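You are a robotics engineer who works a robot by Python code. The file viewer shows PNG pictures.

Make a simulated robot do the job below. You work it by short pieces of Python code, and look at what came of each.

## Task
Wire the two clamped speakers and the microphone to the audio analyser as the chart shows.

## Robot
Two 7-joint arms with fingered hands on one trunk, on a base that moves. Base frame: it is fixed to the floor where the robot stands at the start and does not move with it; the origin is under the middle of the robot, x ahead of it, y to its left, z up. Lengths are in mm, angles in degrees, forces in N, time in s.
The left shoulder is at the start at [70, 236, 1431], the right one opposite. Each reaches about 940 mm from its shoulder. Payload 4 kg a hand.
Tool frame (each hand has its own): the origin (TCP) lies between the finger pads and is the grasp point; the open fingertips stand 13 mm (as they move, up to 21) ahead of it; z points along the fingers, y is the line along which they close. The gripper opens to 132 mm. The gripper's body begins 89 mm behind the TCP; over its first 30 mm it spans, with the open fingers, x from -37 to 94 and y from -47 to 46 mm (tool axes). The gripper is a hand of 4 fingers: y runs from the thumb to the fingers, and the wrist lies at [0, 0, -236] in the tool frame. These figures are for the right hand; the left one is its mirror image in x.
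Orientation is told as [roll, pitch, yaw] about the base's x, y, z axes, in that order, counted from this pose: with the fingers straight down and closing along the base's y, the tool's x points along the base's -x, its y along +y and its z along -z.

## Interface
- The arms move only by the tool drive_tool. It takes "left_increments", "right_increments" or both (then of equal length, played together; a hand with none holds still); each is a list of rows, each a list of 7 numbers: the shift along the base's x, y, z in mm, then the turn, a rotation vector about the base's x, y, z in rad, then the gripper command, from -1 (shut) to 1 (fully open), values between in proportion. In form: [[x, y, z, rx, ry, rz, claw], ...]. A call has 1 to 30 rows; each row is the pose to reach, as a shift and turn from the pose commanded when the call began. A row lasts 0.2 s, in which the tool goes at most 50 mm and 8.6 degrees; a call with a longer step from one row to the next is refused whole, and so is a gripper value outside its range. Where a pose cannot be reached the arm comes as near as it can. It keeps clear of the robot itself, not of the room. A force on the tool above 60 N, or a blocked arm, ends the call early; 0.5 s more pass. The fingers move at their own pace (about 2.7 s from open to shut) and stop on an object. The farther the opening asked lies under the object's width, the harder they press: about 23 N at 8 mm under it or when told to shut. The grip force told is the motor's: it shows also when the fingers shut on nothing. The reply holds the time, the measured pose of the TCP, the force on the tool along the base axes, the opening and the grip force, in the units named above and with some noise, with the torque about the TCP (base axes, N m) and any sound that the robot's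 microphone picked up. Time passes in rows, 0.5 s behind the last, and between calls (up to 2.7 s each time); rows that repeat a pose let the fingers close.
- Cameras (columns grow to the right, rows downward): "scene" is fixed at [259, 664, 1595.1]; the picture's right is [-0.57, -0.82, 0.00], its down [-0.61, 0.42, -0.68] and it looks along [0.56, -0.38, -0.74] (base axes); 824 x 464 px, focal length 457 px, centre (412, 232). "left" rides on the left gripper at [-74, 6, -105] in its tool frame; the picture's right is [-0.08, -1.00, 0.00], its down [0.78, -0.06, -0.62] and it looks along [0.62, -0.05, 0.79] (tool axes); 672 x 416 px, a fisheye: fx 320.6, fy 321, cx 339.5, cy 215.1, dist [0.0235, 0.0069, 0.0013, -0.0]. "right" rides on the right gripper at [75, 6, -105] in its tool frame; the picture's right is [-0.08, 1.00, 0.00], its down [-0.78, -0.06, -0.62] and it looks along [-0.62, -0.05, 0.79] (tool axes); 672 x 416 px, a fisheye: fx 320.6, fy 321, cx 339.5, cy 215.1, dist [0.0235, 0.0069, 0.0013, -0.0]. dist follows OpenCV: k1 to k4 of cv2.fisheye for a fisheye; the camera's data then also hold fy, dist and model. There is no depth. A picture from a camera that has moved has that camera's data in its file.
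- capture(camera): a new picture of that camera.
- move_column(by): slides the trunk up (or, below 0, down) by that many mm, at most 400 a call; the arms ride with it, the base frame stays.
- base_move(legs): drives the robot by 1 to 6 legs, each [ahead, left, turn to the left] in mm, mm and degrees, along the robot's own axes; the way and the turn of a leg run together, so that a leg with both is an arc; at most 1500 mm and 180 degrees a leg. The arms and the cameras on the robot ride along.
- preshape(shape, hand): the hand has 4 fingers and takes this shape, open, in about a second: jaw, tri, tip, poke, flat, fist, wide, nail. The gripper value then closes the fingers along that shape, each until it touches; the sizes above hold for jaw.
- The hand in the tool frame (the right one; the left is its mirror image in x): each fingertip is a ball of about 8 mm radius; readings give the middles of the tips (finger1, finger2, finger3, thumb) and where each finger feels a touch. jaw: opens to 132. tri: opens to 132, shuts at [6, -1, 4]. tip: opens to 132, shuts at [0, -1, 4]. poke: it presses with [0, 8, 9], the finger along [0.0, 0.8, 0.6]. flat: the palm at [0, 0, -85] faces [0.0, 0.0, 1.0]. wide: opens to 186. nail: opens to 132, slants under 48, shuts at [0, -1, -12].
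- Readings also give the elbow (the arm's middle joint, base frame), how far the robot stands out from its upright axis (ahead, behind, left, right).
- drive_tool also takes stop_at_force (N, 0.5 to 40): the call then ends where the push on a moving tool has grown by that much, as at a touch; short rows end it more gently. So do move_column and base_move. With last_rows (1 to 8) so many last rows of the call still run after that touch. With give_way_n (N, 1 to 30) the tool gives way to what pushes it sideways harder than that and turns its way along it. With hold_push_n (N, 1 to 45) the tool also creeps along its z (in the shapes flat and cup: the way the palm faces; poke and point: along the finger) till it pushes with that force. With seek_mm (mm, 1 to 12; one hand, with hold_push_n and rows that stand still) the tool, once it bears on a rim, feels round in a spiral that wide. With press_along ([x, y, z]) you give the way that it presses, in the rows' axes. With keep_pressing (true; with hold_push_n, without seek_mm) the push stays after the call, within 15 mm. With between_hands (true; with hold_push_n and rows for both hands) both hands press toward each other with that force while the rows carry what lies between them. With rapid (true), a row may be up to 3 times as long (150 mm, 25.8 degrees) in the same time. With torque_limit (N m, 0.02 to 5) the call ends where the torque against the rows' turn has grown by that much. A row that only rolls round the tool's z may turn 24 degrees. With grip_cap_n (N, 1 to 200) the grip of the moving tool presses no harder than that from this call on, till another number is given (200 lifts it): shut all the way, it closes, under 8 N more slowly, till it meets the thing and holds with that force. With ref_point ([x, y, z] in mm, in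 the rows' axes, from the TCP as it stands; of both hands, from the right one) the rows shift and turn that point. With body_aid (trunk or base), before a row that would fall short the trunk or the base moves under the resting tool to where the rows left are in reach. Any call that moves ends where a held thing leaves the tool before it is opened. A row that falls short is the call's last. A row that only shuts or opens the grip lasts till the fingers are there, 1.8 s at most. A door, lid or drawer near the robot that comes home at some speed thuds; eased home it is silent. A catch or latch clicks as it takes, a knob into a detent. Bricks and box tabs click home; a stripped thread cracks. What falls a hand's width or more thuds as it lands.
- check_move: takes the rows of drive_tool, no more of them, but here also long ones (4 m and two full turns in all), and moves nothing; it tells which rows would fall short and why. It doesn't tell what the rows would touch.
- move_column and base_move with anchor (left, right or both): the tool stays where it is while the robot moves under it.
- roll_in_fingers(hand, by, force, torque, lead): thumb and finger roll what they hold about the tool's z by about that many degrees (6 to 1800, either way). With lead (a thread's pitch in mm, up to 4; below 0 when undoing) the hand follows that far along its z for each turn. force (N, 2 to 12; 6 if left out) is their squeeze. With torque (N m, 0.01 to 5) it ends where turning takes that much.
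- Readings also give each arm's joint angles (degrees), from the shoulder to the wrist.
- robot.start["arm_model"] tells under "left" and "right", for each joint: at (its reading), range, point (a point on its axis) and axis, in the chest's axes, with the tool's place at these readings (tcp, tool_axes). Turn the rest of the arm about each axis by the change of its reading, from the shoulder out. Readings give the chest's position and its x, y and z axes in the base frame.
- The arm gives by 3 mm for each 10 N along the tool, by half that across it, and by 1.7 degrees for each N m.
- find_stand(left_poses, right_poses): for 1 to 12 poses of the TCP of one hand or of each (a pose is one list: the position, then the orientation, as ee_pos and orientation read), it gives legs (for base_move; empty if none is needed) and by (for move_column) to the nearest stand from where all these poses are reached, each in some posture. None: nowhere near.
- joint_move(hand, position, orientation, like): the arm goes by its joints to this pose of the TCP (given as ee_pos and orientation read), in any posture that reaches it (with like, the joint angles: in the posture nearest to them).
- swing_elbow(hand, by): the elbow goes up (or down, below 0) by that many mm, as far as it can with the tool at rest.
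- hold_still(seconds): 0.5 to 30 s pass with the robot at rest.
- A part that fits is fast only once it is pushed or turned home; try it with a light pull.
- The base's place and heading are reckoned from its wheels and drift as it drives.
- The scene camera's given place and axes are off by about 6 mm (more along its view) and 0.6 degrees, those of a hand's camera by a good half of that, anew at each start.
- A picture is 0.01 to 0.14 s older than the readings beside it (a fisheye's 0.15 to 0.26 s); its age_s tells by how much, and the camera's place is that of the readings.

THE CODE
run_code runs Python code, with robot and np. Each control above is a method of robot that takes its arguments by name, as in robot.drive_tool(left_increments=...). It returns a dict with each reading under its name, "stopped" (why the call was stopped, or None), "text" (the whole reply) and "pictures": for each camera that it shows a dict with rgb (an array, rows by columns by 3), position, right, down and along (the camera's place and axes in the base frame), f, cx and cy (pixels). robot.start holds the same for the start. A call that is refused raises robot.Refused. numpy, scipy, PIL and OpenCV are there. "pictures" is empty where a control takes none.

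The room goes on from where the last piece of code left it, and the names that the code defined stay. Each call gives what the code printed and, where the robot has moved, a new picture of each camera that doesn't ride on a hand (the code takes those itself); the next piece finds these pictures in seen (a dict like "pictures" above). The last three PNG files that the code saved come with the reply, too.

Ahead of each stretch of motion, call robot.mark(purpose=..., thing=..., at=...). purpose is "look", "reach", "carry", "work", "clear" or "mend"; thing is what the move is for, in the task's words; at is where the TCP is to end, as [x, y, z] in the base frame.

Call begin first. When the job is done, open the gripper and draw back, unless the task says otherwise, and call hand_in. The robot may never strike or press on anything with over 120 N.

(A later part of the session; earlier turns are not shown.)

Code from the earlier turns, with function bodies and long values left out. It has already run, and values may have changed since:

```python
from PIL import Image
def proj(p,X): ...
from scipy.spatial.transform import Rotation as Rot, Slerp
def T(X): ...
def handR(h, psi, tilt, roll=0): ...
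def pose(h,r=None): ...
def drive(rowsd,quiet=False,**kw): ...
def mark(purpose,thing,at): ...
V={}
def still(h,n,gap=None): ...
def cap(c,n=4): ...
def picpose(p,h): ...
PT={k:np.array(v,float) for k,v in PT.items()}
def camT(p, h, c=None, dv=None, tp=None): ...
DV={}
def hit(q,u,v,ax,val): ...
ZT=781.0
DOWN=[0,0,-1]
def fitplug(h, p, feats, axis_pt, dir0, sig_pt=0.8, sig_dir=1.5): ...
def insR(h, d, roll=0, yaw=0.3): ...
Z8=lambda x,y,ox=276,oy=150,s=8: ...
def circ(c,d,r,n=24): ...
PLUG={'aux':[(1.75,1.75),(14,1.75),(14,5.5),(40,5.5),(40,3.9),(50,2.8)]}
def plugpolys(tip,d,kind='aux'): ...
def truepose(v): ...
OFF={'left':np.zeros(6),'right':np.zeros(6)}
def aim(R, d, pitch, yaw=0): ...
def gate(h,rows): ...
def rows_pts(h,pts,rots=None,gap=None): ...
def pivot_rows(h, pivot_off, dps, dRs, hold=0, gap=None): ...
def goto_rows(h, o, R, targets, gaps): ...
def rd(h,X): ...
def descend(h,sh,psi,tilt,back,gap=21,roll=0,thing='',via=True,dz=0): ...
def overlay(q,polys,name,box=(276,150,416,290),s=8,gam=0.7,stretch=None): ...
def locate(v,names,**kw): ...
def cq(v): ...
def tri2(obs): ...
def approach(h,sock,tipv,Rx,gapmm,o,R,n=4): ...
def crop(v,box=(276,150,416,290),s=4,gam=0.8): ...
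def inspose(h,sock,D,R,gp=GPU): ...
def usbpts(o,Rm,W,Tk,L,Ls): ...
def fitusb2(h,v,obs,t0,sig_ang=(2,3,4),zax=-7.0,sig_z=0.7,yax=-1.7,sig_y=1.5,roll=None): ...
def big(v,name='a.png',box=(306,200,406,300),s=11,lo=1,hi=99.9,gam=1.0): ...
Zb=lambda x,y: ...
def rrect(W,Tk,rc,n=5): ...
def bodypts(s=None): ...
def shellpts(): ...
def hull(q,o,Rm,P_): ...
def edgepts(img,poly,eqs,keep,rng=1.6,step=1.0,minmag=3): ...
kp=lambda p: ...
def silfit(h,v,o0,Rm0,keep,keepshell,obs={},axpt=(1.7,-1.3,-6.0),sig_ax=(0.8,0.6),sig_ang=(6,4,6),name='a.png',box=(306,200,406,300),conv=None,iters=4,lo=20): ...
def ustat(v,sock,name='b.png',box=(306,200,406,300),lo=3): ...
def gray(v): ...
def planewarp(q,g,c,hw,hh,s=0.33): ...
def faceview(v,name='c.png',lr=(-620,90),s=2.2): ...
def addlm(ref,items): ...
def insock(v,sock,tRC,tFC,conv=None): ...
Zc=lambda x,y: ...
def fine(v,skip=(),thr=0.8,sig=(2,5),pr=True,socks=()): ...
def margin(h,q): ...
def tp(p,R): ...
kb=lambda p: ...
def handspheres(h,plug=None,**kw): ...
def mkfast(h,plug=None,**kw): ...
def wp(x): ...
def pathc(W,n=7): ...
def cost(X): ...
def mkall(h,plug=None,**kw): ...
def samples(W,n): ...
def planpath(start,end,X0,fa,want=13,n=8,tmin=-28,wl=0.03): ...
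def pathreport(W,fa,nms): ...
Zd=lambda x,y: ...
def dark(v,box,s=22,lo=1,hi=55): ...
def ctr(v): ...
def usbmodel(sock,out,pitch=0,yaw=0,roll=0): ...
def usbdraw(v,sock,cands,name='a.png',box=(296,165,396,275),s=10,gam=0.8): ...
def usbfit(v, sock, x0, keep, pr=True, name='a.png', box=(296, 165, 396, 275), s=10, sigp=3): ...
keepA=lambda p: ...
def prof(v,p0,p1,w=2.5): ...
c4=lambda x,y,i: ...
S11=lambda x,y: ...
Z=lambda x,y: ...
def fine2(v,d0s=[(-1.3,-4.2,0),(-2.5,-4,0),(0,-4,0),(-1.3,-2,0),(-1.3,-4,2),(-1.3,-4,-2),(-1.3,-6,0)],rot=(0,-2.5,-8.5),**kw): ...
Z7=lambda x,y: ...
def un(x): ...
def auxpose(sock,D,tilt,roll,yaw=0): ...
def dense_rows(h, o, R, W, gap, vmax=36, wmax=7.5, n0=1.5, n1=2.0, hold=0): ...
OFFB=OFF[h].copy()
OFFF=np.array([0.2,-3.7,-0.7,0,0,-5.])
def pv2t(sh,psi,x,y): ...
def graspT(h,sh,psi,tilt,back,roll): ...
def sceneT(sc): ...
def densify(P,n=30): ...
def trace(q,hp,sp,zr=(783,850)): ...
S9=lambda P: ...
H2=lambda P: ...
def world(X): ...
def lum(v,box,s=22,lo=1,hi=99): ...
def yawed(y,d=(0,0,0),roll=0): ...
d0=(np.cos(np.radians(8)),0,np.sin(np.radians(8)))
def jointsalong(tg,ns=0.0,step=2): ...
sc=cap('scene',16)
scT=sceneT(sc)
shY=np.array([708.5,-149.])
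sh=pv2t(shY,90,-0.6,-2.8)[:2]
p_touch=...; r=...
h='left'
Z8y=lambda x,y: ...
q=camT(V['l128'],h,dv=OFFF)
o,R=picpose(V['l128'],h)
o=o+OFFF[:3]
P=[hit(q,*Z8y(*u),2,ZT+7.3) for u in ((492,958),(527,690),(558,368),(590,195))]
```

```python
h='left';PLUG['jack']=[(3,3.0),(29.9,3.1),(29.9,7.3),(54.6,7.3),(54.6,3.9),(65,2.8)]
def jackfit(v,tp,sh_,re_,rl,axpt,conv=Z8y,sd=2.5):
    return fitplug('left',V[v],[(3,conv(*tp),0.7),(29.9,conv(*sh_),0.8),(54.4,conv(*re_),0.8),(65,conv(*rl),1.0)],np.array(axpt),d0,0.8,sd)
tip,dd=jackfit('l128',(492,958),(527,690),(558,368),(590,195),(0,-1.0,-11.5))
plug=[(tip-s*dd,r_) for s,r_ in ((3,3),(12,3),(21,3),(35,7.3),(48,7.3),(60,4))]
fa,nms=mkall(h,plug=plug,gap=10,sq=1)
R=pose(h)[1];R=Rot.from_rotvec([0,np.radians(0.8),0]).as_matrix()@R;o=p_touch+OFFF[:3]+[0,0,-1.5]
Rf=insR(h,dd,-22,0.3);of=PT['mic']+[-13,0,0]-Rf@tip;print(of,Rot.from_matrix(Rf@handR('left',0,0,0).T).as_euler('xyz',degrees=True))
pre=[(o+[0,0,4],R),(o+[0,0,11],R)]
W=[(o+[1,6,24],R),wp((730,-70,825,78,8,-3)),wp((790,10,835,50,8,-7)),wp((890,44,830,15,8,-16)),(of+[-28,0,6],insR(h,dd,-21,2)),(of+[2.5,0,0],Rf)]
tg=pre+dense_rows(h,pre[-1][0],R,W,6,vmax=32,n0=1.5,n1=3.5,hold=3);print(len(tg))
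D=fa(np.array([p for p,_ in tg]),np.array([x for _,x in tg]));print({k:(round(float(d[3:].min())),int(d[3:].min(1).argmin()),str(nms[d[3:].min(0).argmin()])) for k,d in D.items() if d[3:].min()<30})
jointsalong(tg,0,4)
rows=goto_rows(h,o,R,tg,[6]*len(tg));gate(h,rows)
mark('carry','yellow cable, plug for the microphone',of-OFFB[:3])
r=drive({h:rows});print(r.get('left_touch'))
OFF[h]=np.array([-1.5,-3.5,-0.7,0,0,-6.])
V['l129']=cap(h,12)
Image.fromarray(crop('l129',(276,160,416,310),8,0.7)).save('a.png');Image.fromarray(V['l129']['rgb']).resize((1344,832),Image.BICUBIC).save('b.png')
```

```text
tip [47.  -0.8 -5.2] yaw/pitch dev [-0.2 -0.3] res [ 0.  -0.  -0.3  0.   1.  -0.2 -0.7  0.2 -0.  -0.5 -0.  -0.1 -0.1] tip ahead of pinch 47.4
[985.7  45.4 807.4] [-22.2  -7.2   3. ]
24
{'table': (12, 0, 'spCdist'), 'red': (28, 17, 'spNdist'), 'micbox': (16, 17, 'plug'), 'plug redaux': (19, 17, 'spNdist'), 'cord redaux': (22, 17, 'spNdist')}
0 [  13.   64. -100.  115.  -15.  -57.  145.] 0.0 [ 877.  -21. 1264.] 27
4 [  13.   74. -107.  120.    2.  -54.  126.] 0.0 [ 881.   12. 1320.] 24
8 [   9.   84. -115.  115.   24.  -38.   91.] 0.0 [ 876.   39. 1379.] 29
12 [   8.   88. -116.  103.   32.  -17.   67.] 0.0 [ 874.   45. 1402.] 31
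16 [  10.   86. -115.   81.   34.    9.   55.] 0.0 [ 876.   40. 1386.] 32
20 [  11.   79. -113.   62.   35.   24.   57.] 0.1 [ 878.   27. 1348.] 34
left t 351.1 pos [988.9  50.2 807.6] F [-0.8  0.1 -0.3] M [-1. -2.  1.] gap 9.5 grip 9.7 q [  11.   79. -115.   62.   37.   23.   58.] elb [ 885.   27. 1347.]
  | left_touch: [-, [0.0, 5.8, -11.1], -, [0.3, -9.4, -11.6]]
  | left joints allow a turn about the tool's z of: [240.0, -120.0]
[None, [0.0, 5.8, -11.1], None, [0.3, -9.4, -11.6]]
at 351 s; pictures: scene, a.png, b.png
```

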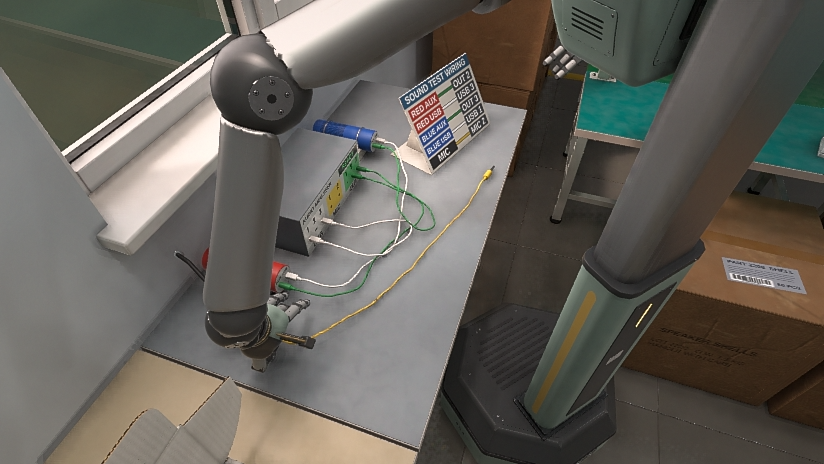

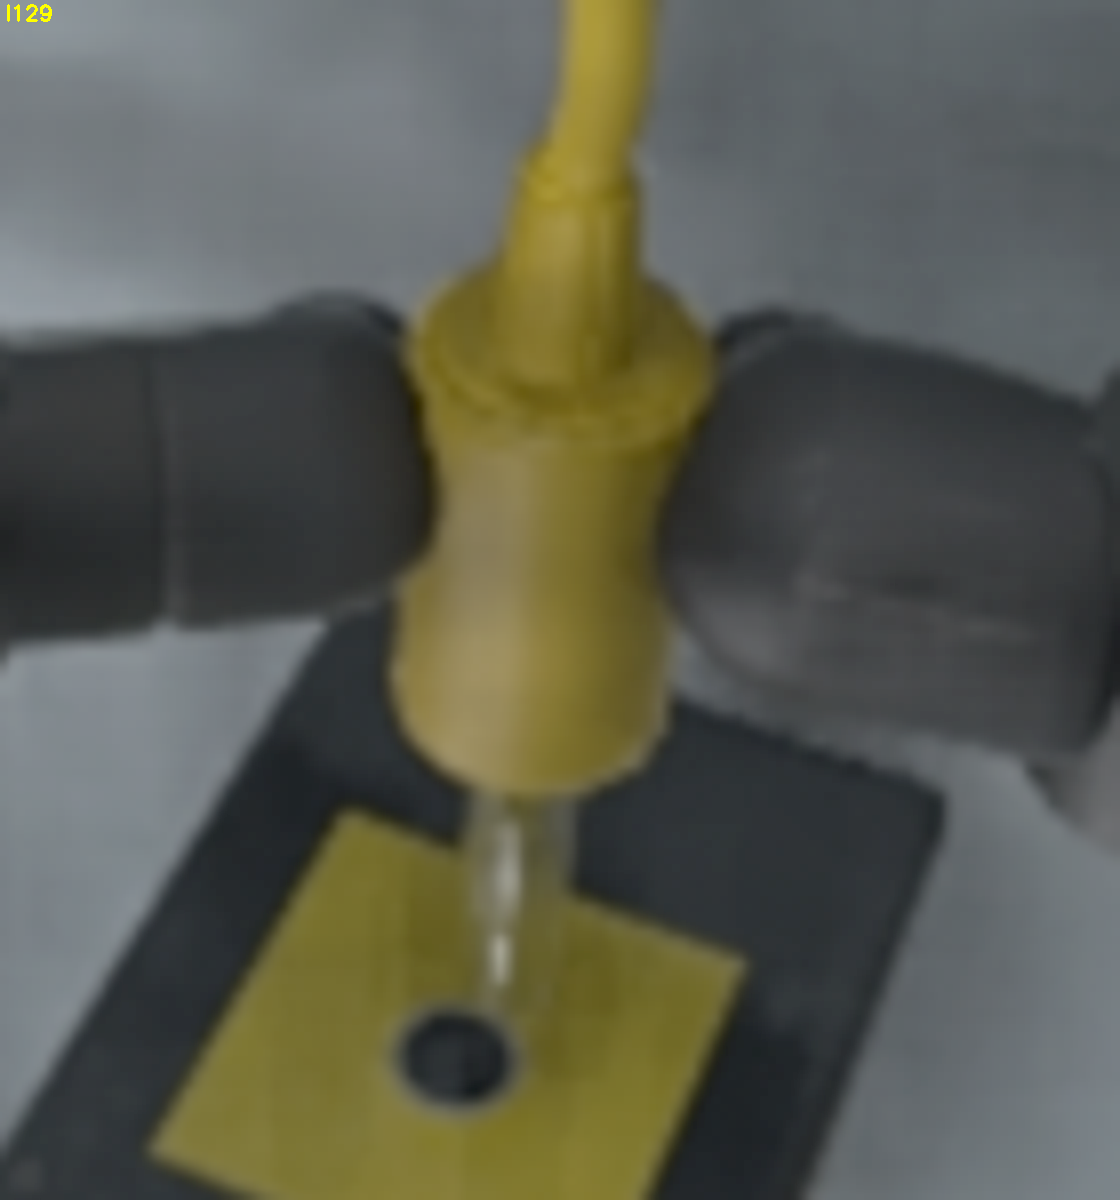

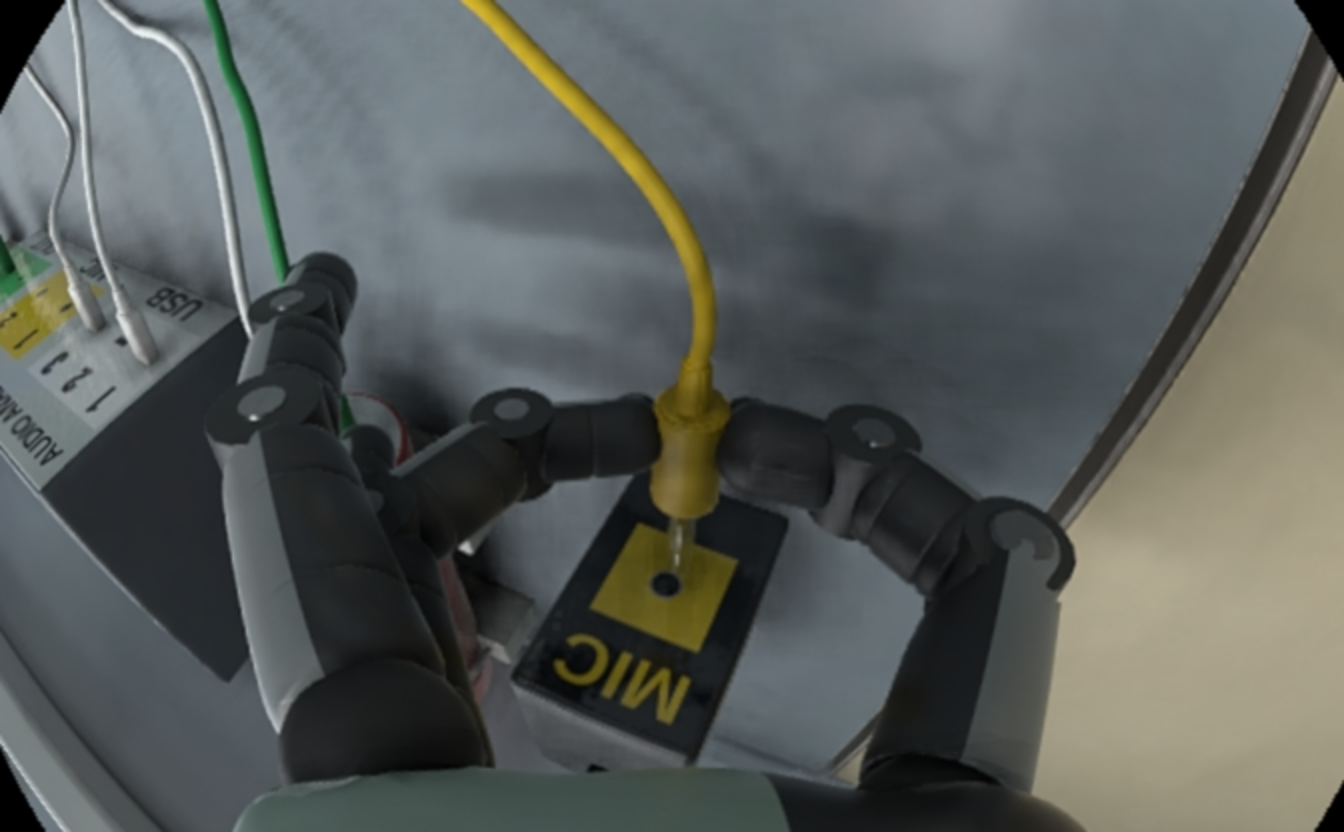

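```python
h='left'
o,R=locate('l129',['mic'],sig=(2,5));DV0=DV['l129'].copy()
try:
    o,R=fine('l129',thr=0.7,socks=('mic',),skip=('UT','SER'))
except Exception as e: print(e)
print(o,Rot.from_matrix(R@handR('left',0,0,0).T).as_euler('xyz',degrees=True))
im=V['l129']['rgb'].astype(float);bx=(320,250,356,302)
ch=[]
for c in (im[...,2],im[...,0]-im[...,2],im.mean(2)):
    a=np.array(Image.fromarray(c[bx[1]:bx[3],bx[0]:bx[2]].astype(np.float32)).resize((36*14,52*14),Image.BICUBIC));lo,hi=np.percentile(a,(2,97));ch.append(np.clip((a-lo)/(hi-lo)*255,0,255).astype(np.uint8))
Image.fromarray(np.hstack(ch)).save('a.png')
tip,dd=jackfit('l129',(503,965),(531,681),(563,352),(580,176),(0,-1.5,-11.5),sd=4)
print('socket-tip',PT['mic']-(o+R@tip),'axis',R@dd*100)
overlay(camT(V['l129'],h,dv=DV['l129']),plugpolys(o+R@tip,R@dd,'jack')+[(circ(PT['mic'],np.array([1.,0,0]),3.4),(255,0,0))],'b.png',box=(276,160,416,310),gam=0.6)
```

```text
dv [-0.3 -3.4  2.7  0.  -0.6 -6. ] {'mic': 0.0}
dv [-0.3 -3.4  2.7  0.  -0.6 -6. ] {'mic': 0.0}
l129 dv [ 3.7 -3.9  0.3  8.9 -2.1 -7.4] {'mic': 0.1, 'micsq': 0.1, 'mics': 0.3, 'micC': 0.1}
[989.4  47.3 806.7] [-21.7  -7.2   2.4]
tip [46.3 -1.5 -6.2] yaw/pitch dev [-1.  -1.6] res [ 0.1 -0.3  0.   0.7  0.2 -0.2  0.2 -0.1 -0.  -1.1 -0.1 -0.3 -0.4] tip ahead of pinch 46.6
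socket-tip [10.1 -2.5  0. ] axis [100.    1.8   1.5]
at 351 s; pictures: a.png, b.png
```

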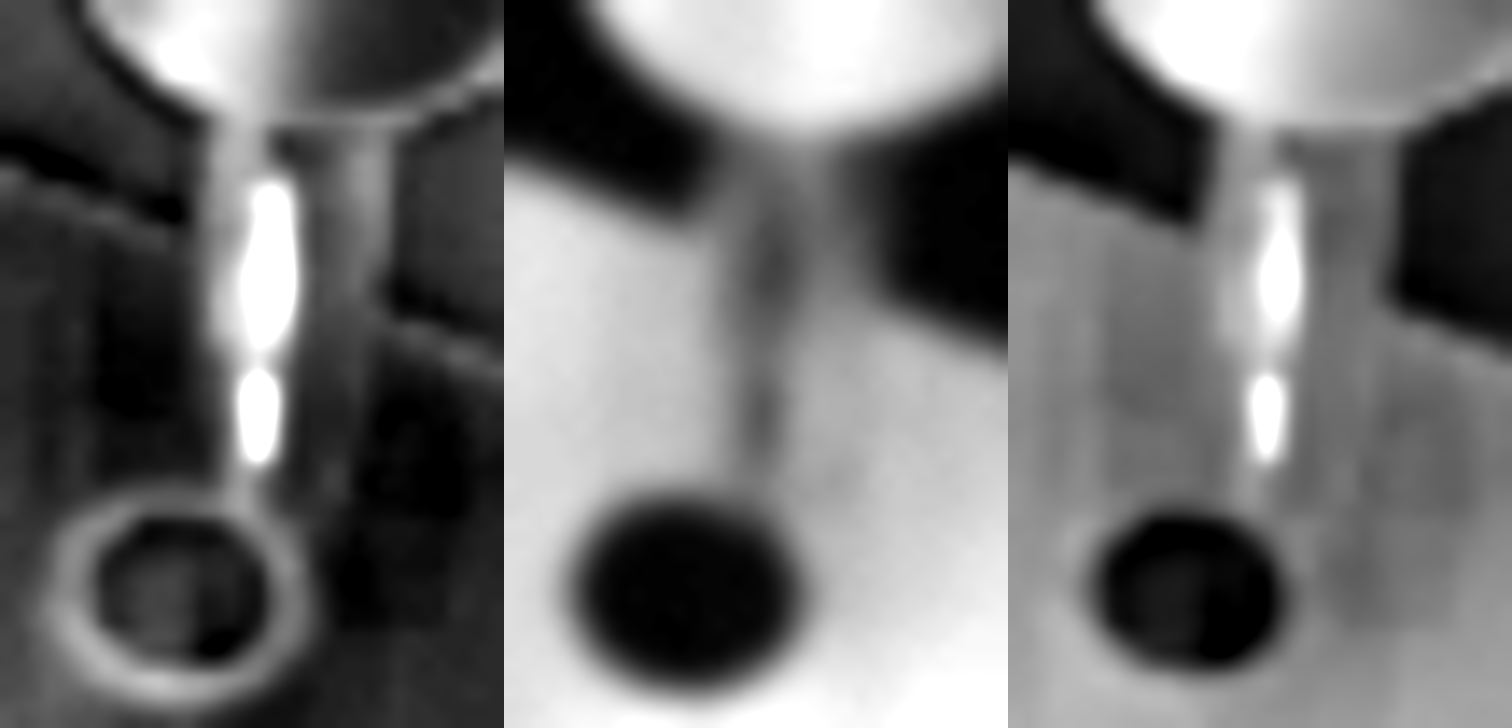

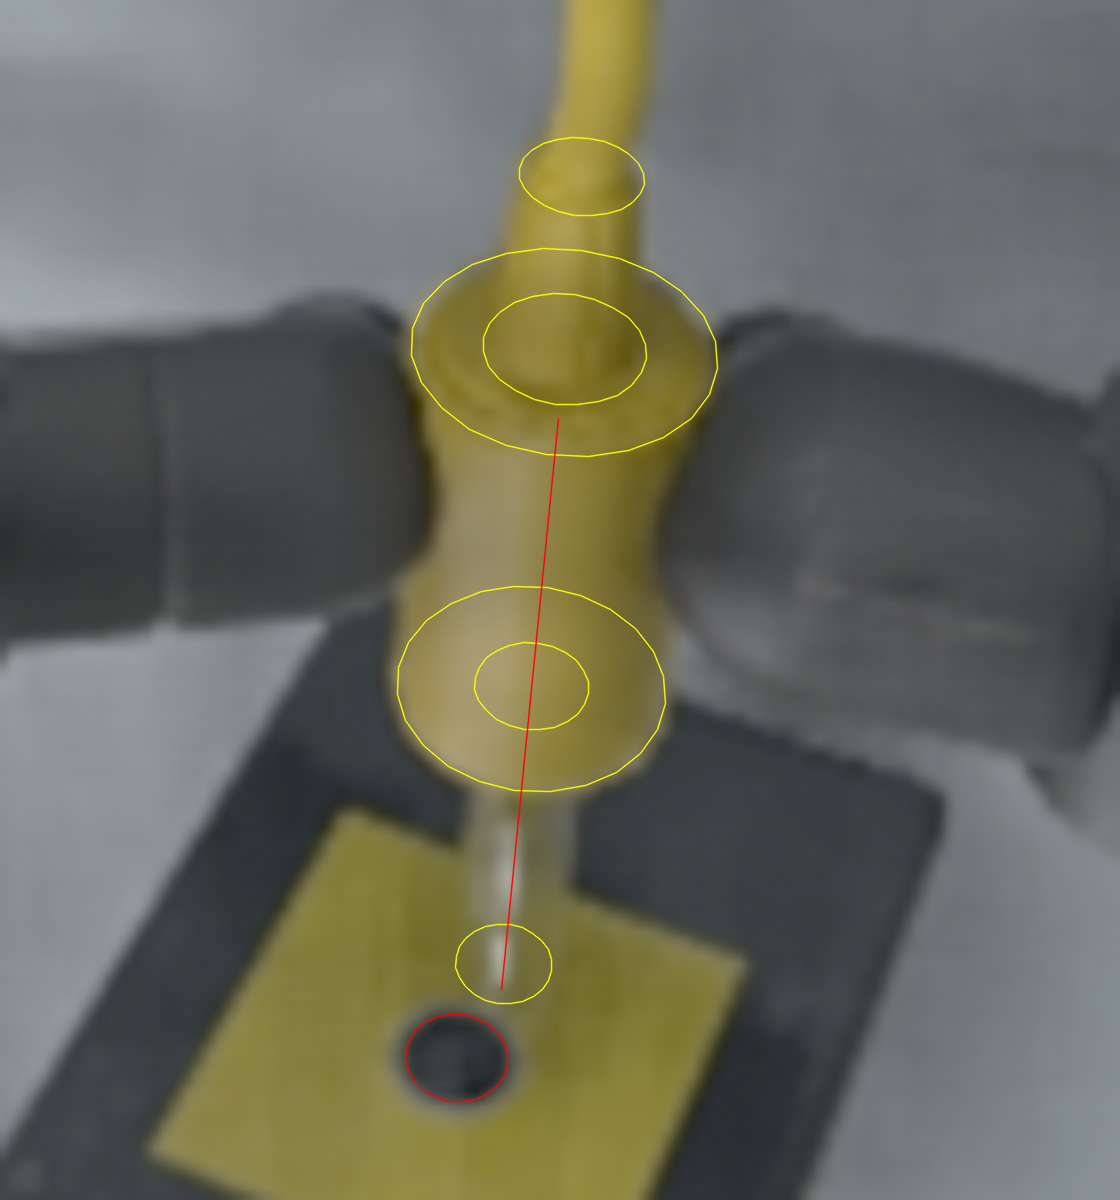

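```python
h='left';OFF[h]=np.array([2.8,-3.8,0,2,-1,-7.])
mark('work','yellow plug into the microphone',rd(h,o+[40,-2,0]))
r=approach(h,'mic',tip,aim(R,dd,0),3,o,R);print(r.get('left_touch'))
V['l130']=cap(h,14);DV['l130']=DV['l129'].copy();o,R=fine('l130',thr=0.7,skip=('UT','SER','mics'))
print('socket-tip',PT['mic']-(o+R@tip),'axis',R@dd*100)
overlay(camT(V['l130'],h,dv=DV['l130']),plugpolys(o+R@tip,R@dd,'jack')+[(circ(PT['mic'],np.array([1.,0,0]),3.4),(255,0,0))],'b.png',box=(276,160,416,310),gam=0.6)
bx=(320,250,356,302);Image.fromarray(np.hstack([lum(v,bx,14) for v in ('l129','l130')])).save('a.png')
```

```text
left t 353.0 pos [995.7  47.2 807.8] F [ 0.5 -0.4 -0.3] M [ 0. -1. -2.] gap 9.1 grip 9.7 q [  12.   79. -114.   61.   36.   25.   58.] elb [ 887.   28. 1346.]
  | left_touch: [-, [0.0, 6.3, -10.9], -, [0.1, -8.9, -10.3]]
  | left joints allow a turn about the tool's z of: [240.0, -120.0]
[None, [0.0, 6.3, -10.9], None, [0.1, -8.9, -10.3]]
l130 dv [-1.  -3.8  0.6  7.2  1.3  9.5] {'u1n': 0.3, 'u2n': 0.2, 'u2s': 0.2, 'micsq': 0.3, 'micC': 0.3}
socket-tip [ 6.9 -1.  -1.8] axis [100.    1.9   0.2]
at 353 s; pictures: scene, b.png, a.png
```

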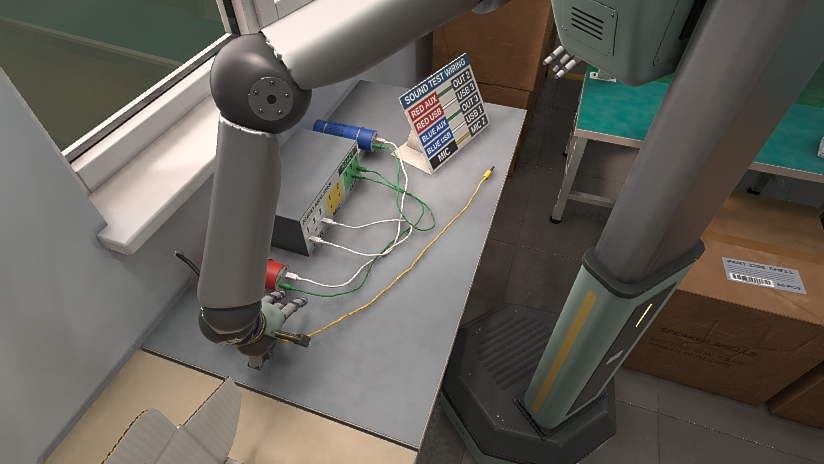

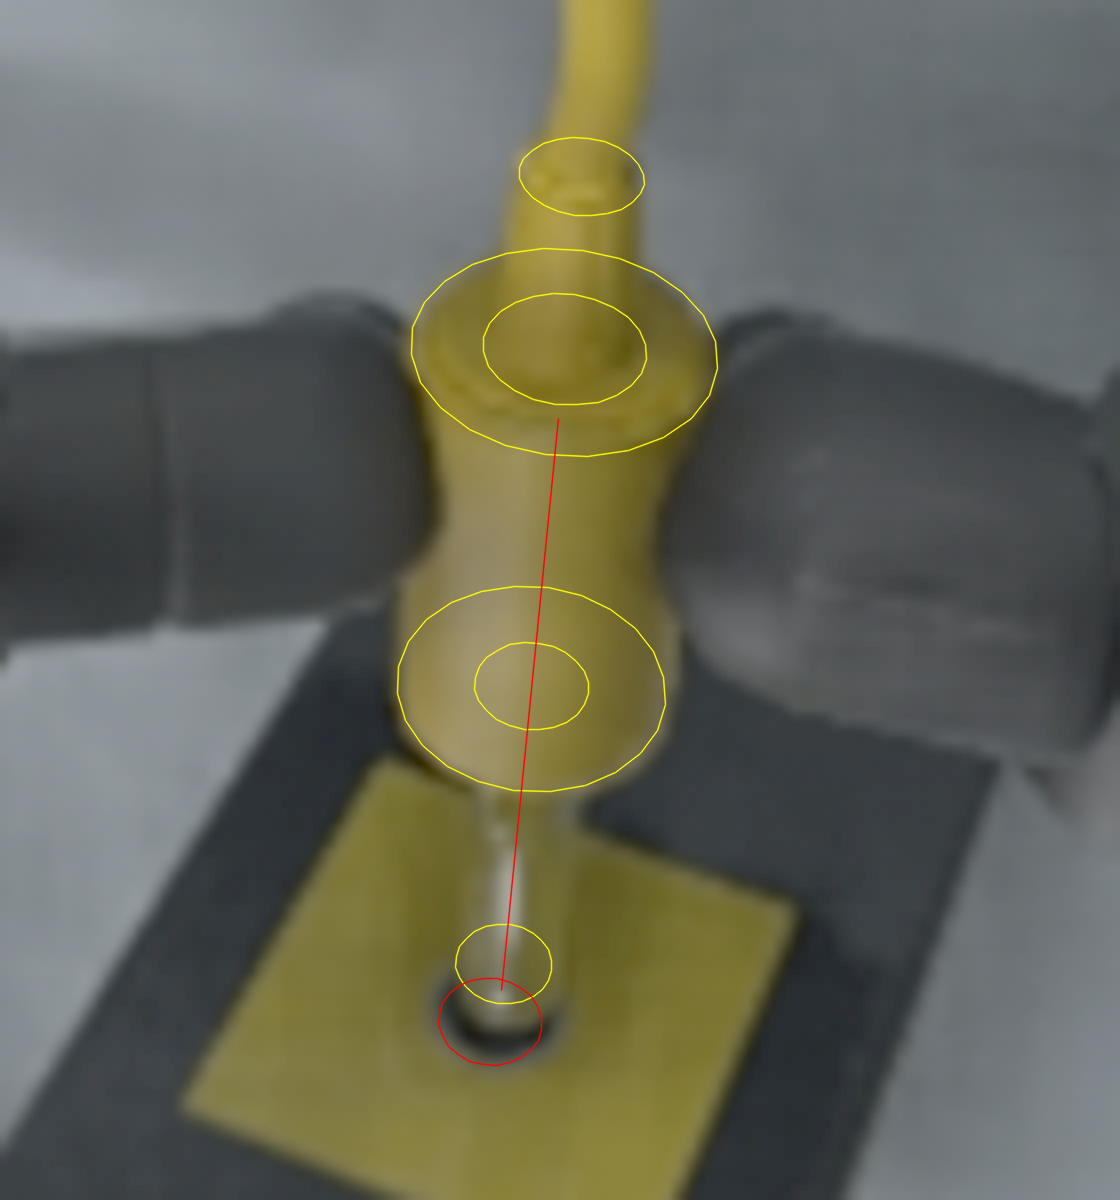

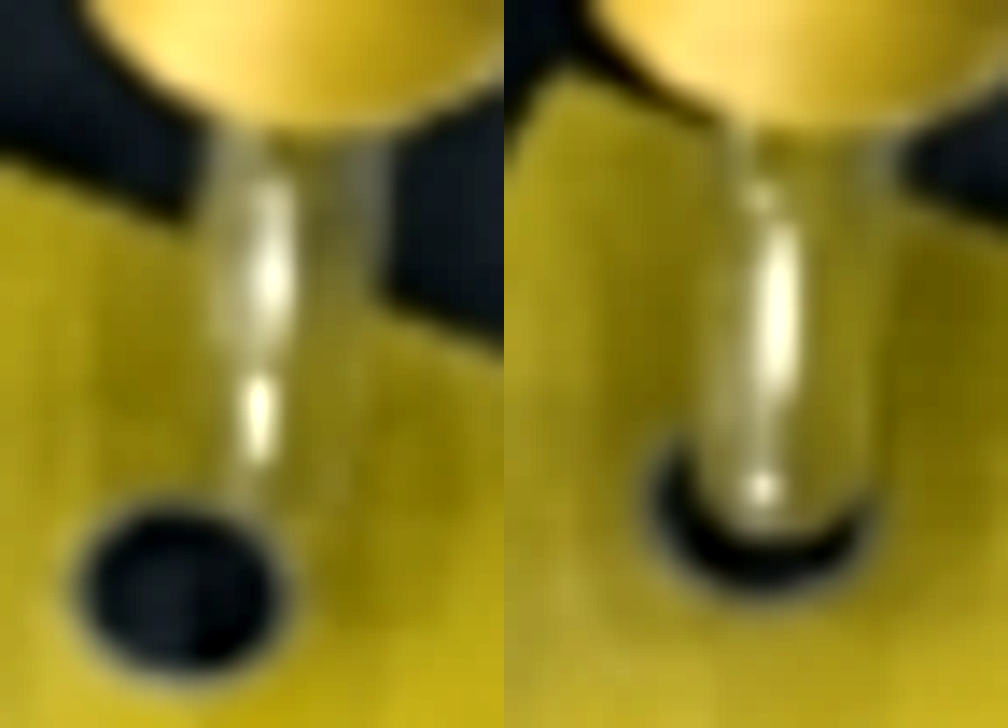

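```python
h='left';DV['l130']=DV['l129'].copy();far=('UT','SER','mics','u1n','u2n','u2s','u1s','u3n','m2n','m2s')
o,R=fine('l130',thr=0.7,skip=far);print(o,picpose(V['l130'],h)[0],pose(h)[0])
for sd in (2.5,8):
    tip,dd=jackfit('l130',(511,986),(537,684),(563,350),(579,175),(0,-1.4,-11.0),sd=sd)
    print('socket-tip',PT['mic']-(o+R@tip),'axis',R@dd*100,'pinch',o+R@(tip-46.5*dd)-PT['mic'])
overlay(camT(V['l130'],h,dv=DV['l130']),plugpolys(o+R@tip,R@dd,'jack')+[(circ(PT['mic'],np.array([1.,0,0]),3.4),(255,0,0))],'b.png',box=(276,160,416,310),gam=0.6)
Image.fromarray(np.hstack([lum(v,(316,170,372,302),8) for v in ('l128','l129','l130')])).save('a.png')
```

```text
l130 dv [-1.5 -2.7  0.8  9.8 -1.4 -6.8] {'micsq': 0.2, 'micC': 0.2}
[991.9  46.8 809.3] [993.4  49.5 808.5] [995.7  47.2 807.8]
tip [46.9 -2.  -7.2] yaw/pitch dev [-1.6 -3.4] res [ 0.1 -1.  -0.1  1.4  0.3 -0.   0.1 -0.5 -0.  -0.8 -0.  -0.4 -1.4] tip ahead of pinch 47.0
socket-tip [ 7.  -2.2 -2.9] axis [99.9  2.3  3.1] pinch [-53.4   1.1   1.5]
tip [47.  -2.1 -7.2] yaw/pitch dev [-1.5 -3.6] res [ 0.1 -0.7 -0.2  1.5  0.3 -0.1  0.1 -0.6 -0.  -0.8 -0.2 -0.4 -0.4] tip ahead of pinch 47.2
socket-tip [ 6.8 -2.2 -2.9] axis [99.9  2.4  3.4] pinch [-53.3   1.1   1.3]
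at 353 s; pictures: b.png, a.png
```

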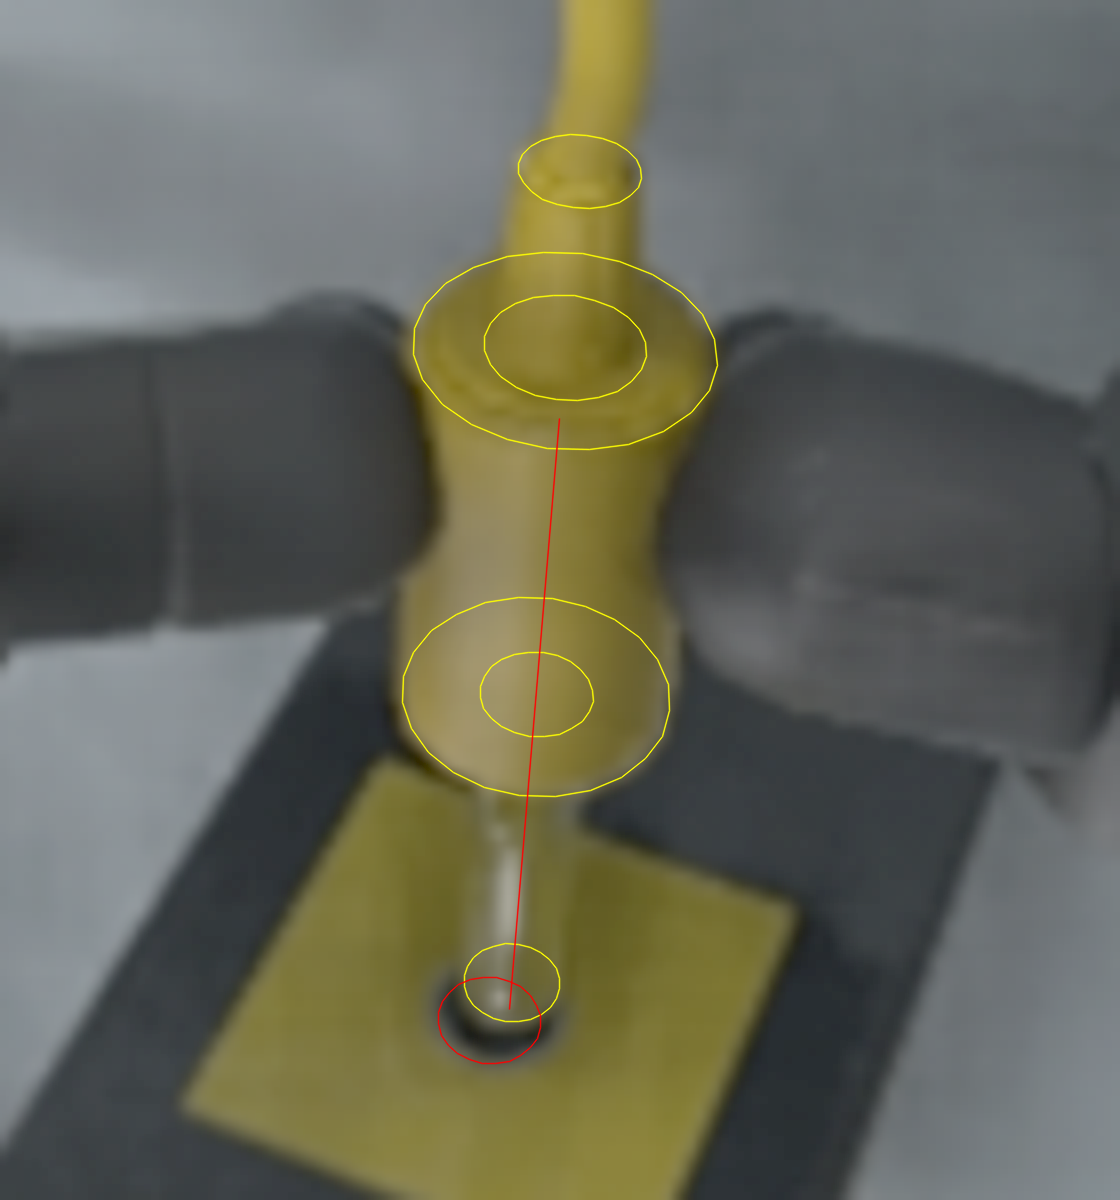

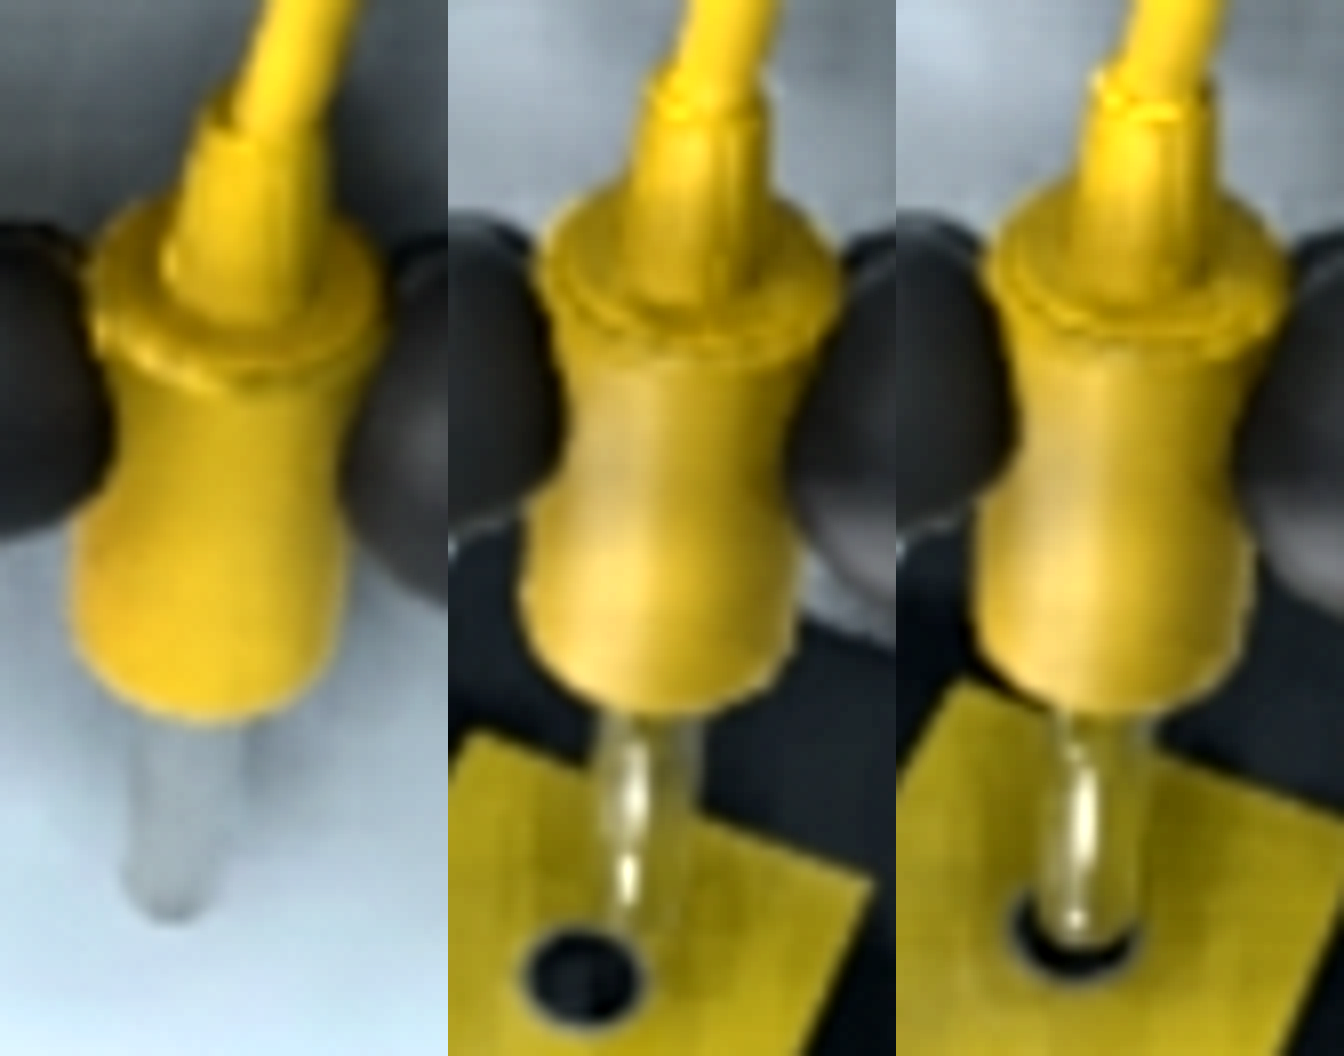

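```python
for v,cor_,hole in (('l129',(944,800),(457,1058)),('l130',(1002,764),(497,1012))):
    for dz in (-1.3,-0.3,0.7):
        q=camT(V[v],'left',dv=np.array([0,0,dz,0,0,-7.]));c=hit(q,*Z8y(*cor_),2,781);hl=hit(q,*Z8y(*hole),0,c[0])
        o,R=picpose(V[v],'left');o=o+[0,0,dz];R=Rot.from_rotvec([0,0,-0.007]).as_matrix()@R
        print(v,dz,'corner',c,'hole',hl,'hole-tip',hl-(o+R@tip),'hole-pinch',hl-(o+R@(tip-46.5*dd)))
for v in ('l36','l39','l43','l47','l49'):
    if v in DV: print(v,DV[v])
Image.fromarray(np.hstack([lum(v,(370,235,410,275),14,1,80) for v in ('l129','l130')])).save('a.png')
```

```text
l129 -1.3 corner [1041.2   78.5  781. ] hole [1041.2   54.5  815.8] hole-tip [ 9.8 -3.4 -0.9] hole-pinch [56.2 -1.5  1.1]
l129 -0.3 corner [1042.5   78.4  781. ] hole [1042.5   54.3  816.1] hole-tip [11.  -3.6 -1.6] hole-pinch [57.4 -1.8  0.4]
l129 0.7 corner [1043.7   78.4  781. ] hole [1043.7   54.   816.4] hole-tip [12.2 -3.8 -2.3] hole-pinch [58.7 -2.  -0.3]
l130 -1.3 corner [1044.9   79.   781. ] hole [1044.9   53.7  815.4] hole-tip [ 5.6 -1.7 -2.9] hole-pinch [52.1 -0.6 -1.4]
l130 -0.3 corner [1046.1   79.   781. ] hole [1046.1   53.5  815.7] hole-tip [ 6.8 -2.  -3.7] hole-pinch [53.2 -0.8 -2.2]
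l130 0.7 corner [1047.2   79.   781. ] hole [1047.2   53.3  816. ] hole-tip [ 8.  -2.2 -4.4] hole-pinch [54.4 -1.1 -2.9]
l36 [ 1.4 -1.7  0.9 -0.1 -0.1  0.5]
l39 [ 0.5 -1.1 -0.2  1.4 -0.1 -0.3]
l43 [-0.2 -1.8  0.3 -0.1 -0.1  0.2]
l47 [ 0.6 -0.9 -0.6 -1.5  0.  -1.9]
l49 [-0.6 -2.2 -0.9 -1.4  0.  -1.6]
at 353 s; pictures: a.png
```

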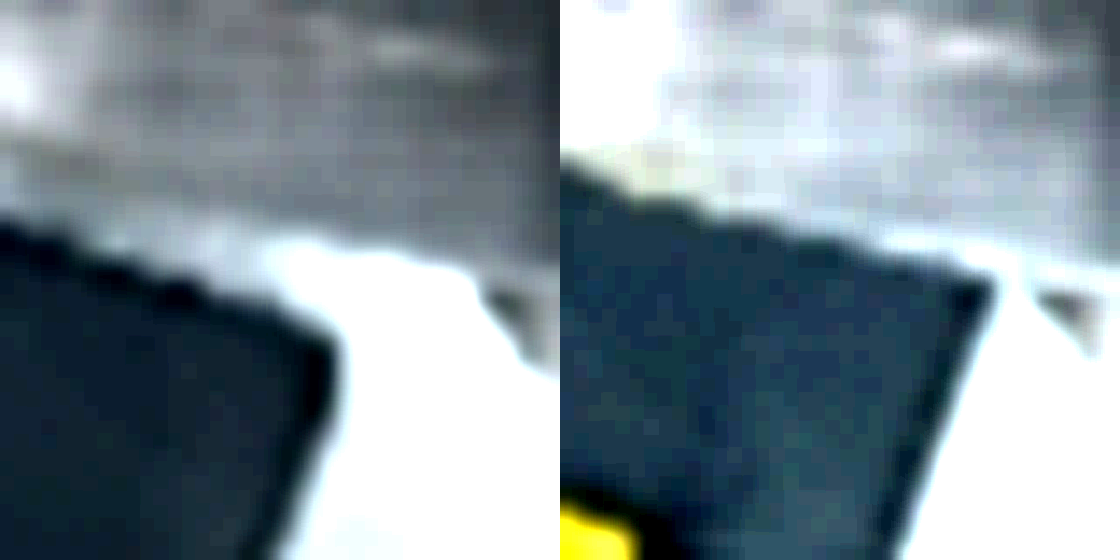

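```python
h='left';p0=pose(h)[0];o,R=truepose('l130');pin_off=R@(tip-46.5*dd)
rv=Rot.from_euler('yz',[1.9,-1.3],degrees=True).as_rotvec()
ks=[0.5,0.9,1]+[1]*12;adv=[0.4,1.2,2.4]+[2.4+1.6*k for k in range(1,13)]
rows=pivot_rows(h,pin_off,[(a_,-0.25*k,-0.3*k) for a_,k in zip(adv,ks)],[rv*k for k in ks]);gate(h,rows)
r=drive({h:rows},stop_at_force=3);print(r.get('left_touch'),pose(h)[0]-p0)
V['l131']=cap(h,12)
Image.fromarray(np.hstack([lum(v,(300,170,400,320),6) for v in ('l130','l131')])).save('a.png')
```

```text
STOPPED stopped in row 11 (left hand): the force on the tool changed by as much as was asked; the commanded pose now lies on the row's line, as far along as the tool got
left t 355.7 pos [1003.6   48.7  808.3] F [-0.8  0.3  0. ] M [ 1. -6.  2.] gap 9.5 grip 9.9 q [  14.   78. -114.   58.   33.   30.   58.] elb [ 888.   24. 1346.]
  | left_touch: [-, [0.0, 5.2, -10.7], -, [-0.6, -8.4, -11.1]]
  | left joints allow a turn about the tool's z of: [240.0, -120.0]
  | stopped in row 11 (left hand): the force on the tool changed by as much as was asked; the commanded pose now lies on the row's line, as far along as the tool got
[None, [0.0, 5.2, -10.7], None, [-0.6, -8.4, -11.1]] [7.9 1.5 0.5]
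at 356 s; pictures: scene, a.png
```

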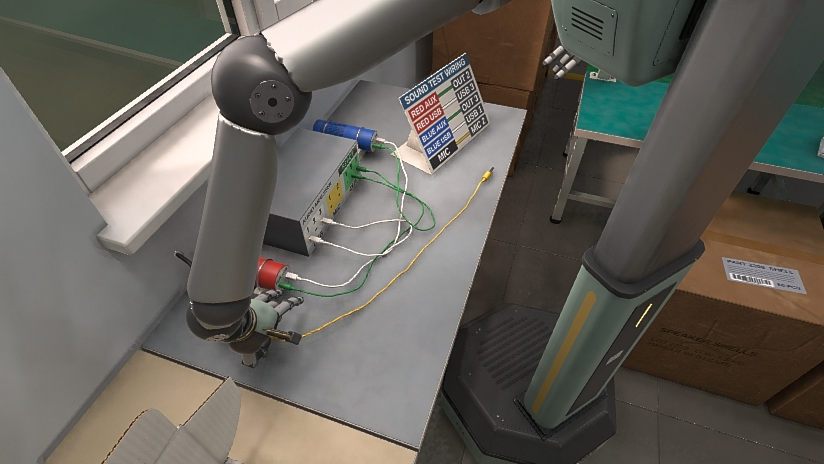

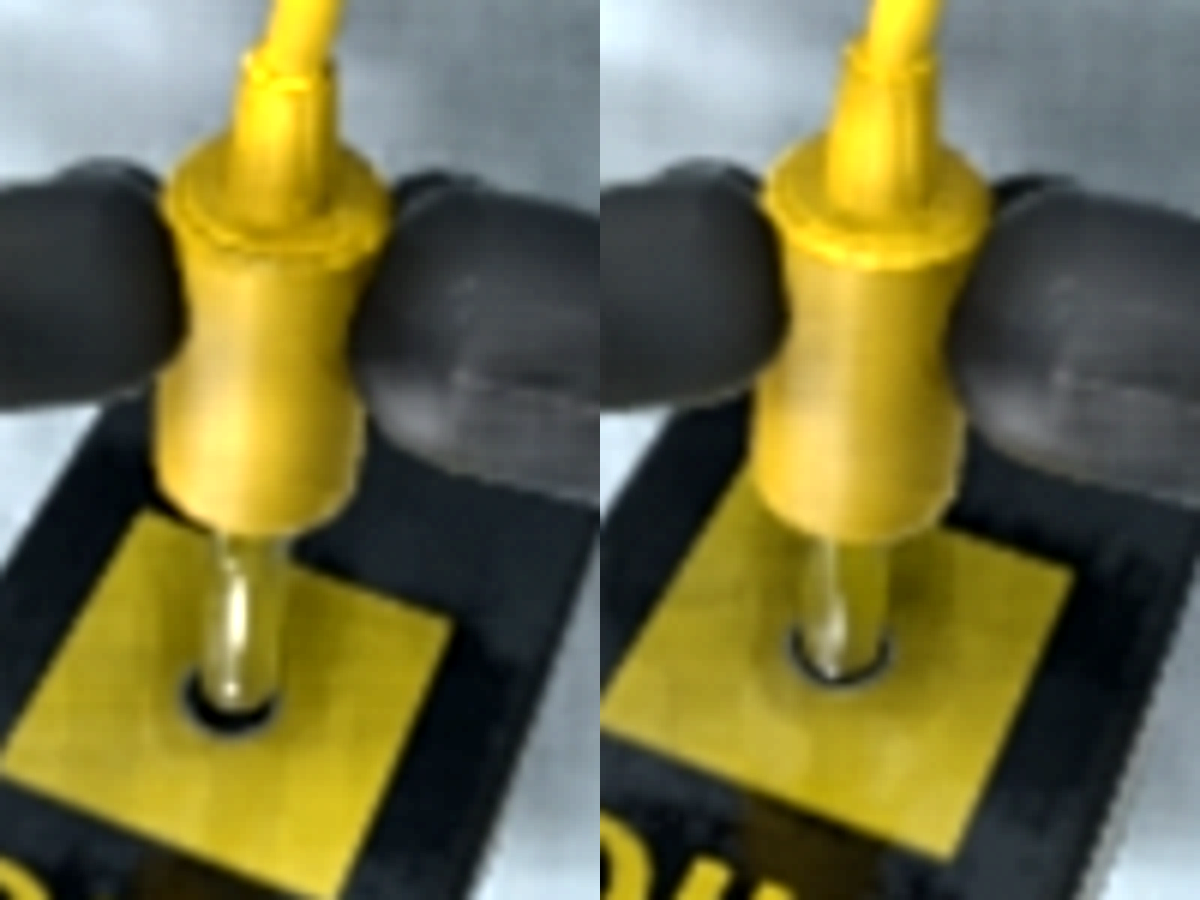

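```python
h='left';p0=pose(h)[0]
pts=[(0,0,0.3),(0.1,0,0.7),(0.4,0,1.1),(1.2,0,1.3)]+[(1.2+2*k,0,1.4) for k in range(1,9)]+[(17.2,0,1.4)]*2
rows=rows_pts(h,pts,gap=0);gate(h,rows)
r=drive({h:rows},stop_at_force=15,grip_cap_n=20);print(r.get('left_touch'),pose(h)[0]-p0,T(r.get('left_mean force',r['left_force'])))
V['l132']=cap(h,12)
Image.fromarray(np.hstack([lum(v,(300,170,400,320),6) for v in ('l131','l132')])).save('a.png')
sc2=cap('scene',6);Image.fromarray(np.hstack([np.array(Image.fromarray(s['rgb']).crop((160,235,230,305)).resize((560,560),Image.BICUBIC)) for s in (sc,sc2)])).save('b.png')
```

```text
left t 358.6 pos [1015.7   48.4  809.9] F [-11.8   1.    1.3] M [  0. -11.  10.] gap 8.4 grip 19.0 q [  14.   78. -113.   56.   32.   32.   58.] elb [ 889.   22. 1343.]
  | left_touch: [-, [0.6, 6.1, -10.7], -, [-0.4, -7.8, -11.6]]
  | left joints allow a turn about the tool's z of: [250.0, -130.0]
[None, [0.6, 6.1, -10.7], None, [-0.4, -7.8, -11.6]] [12.1 -0.3  1.6] [-12.    1.4   1. ]
at 359 s; pictures: scene, a.png, b.png
```

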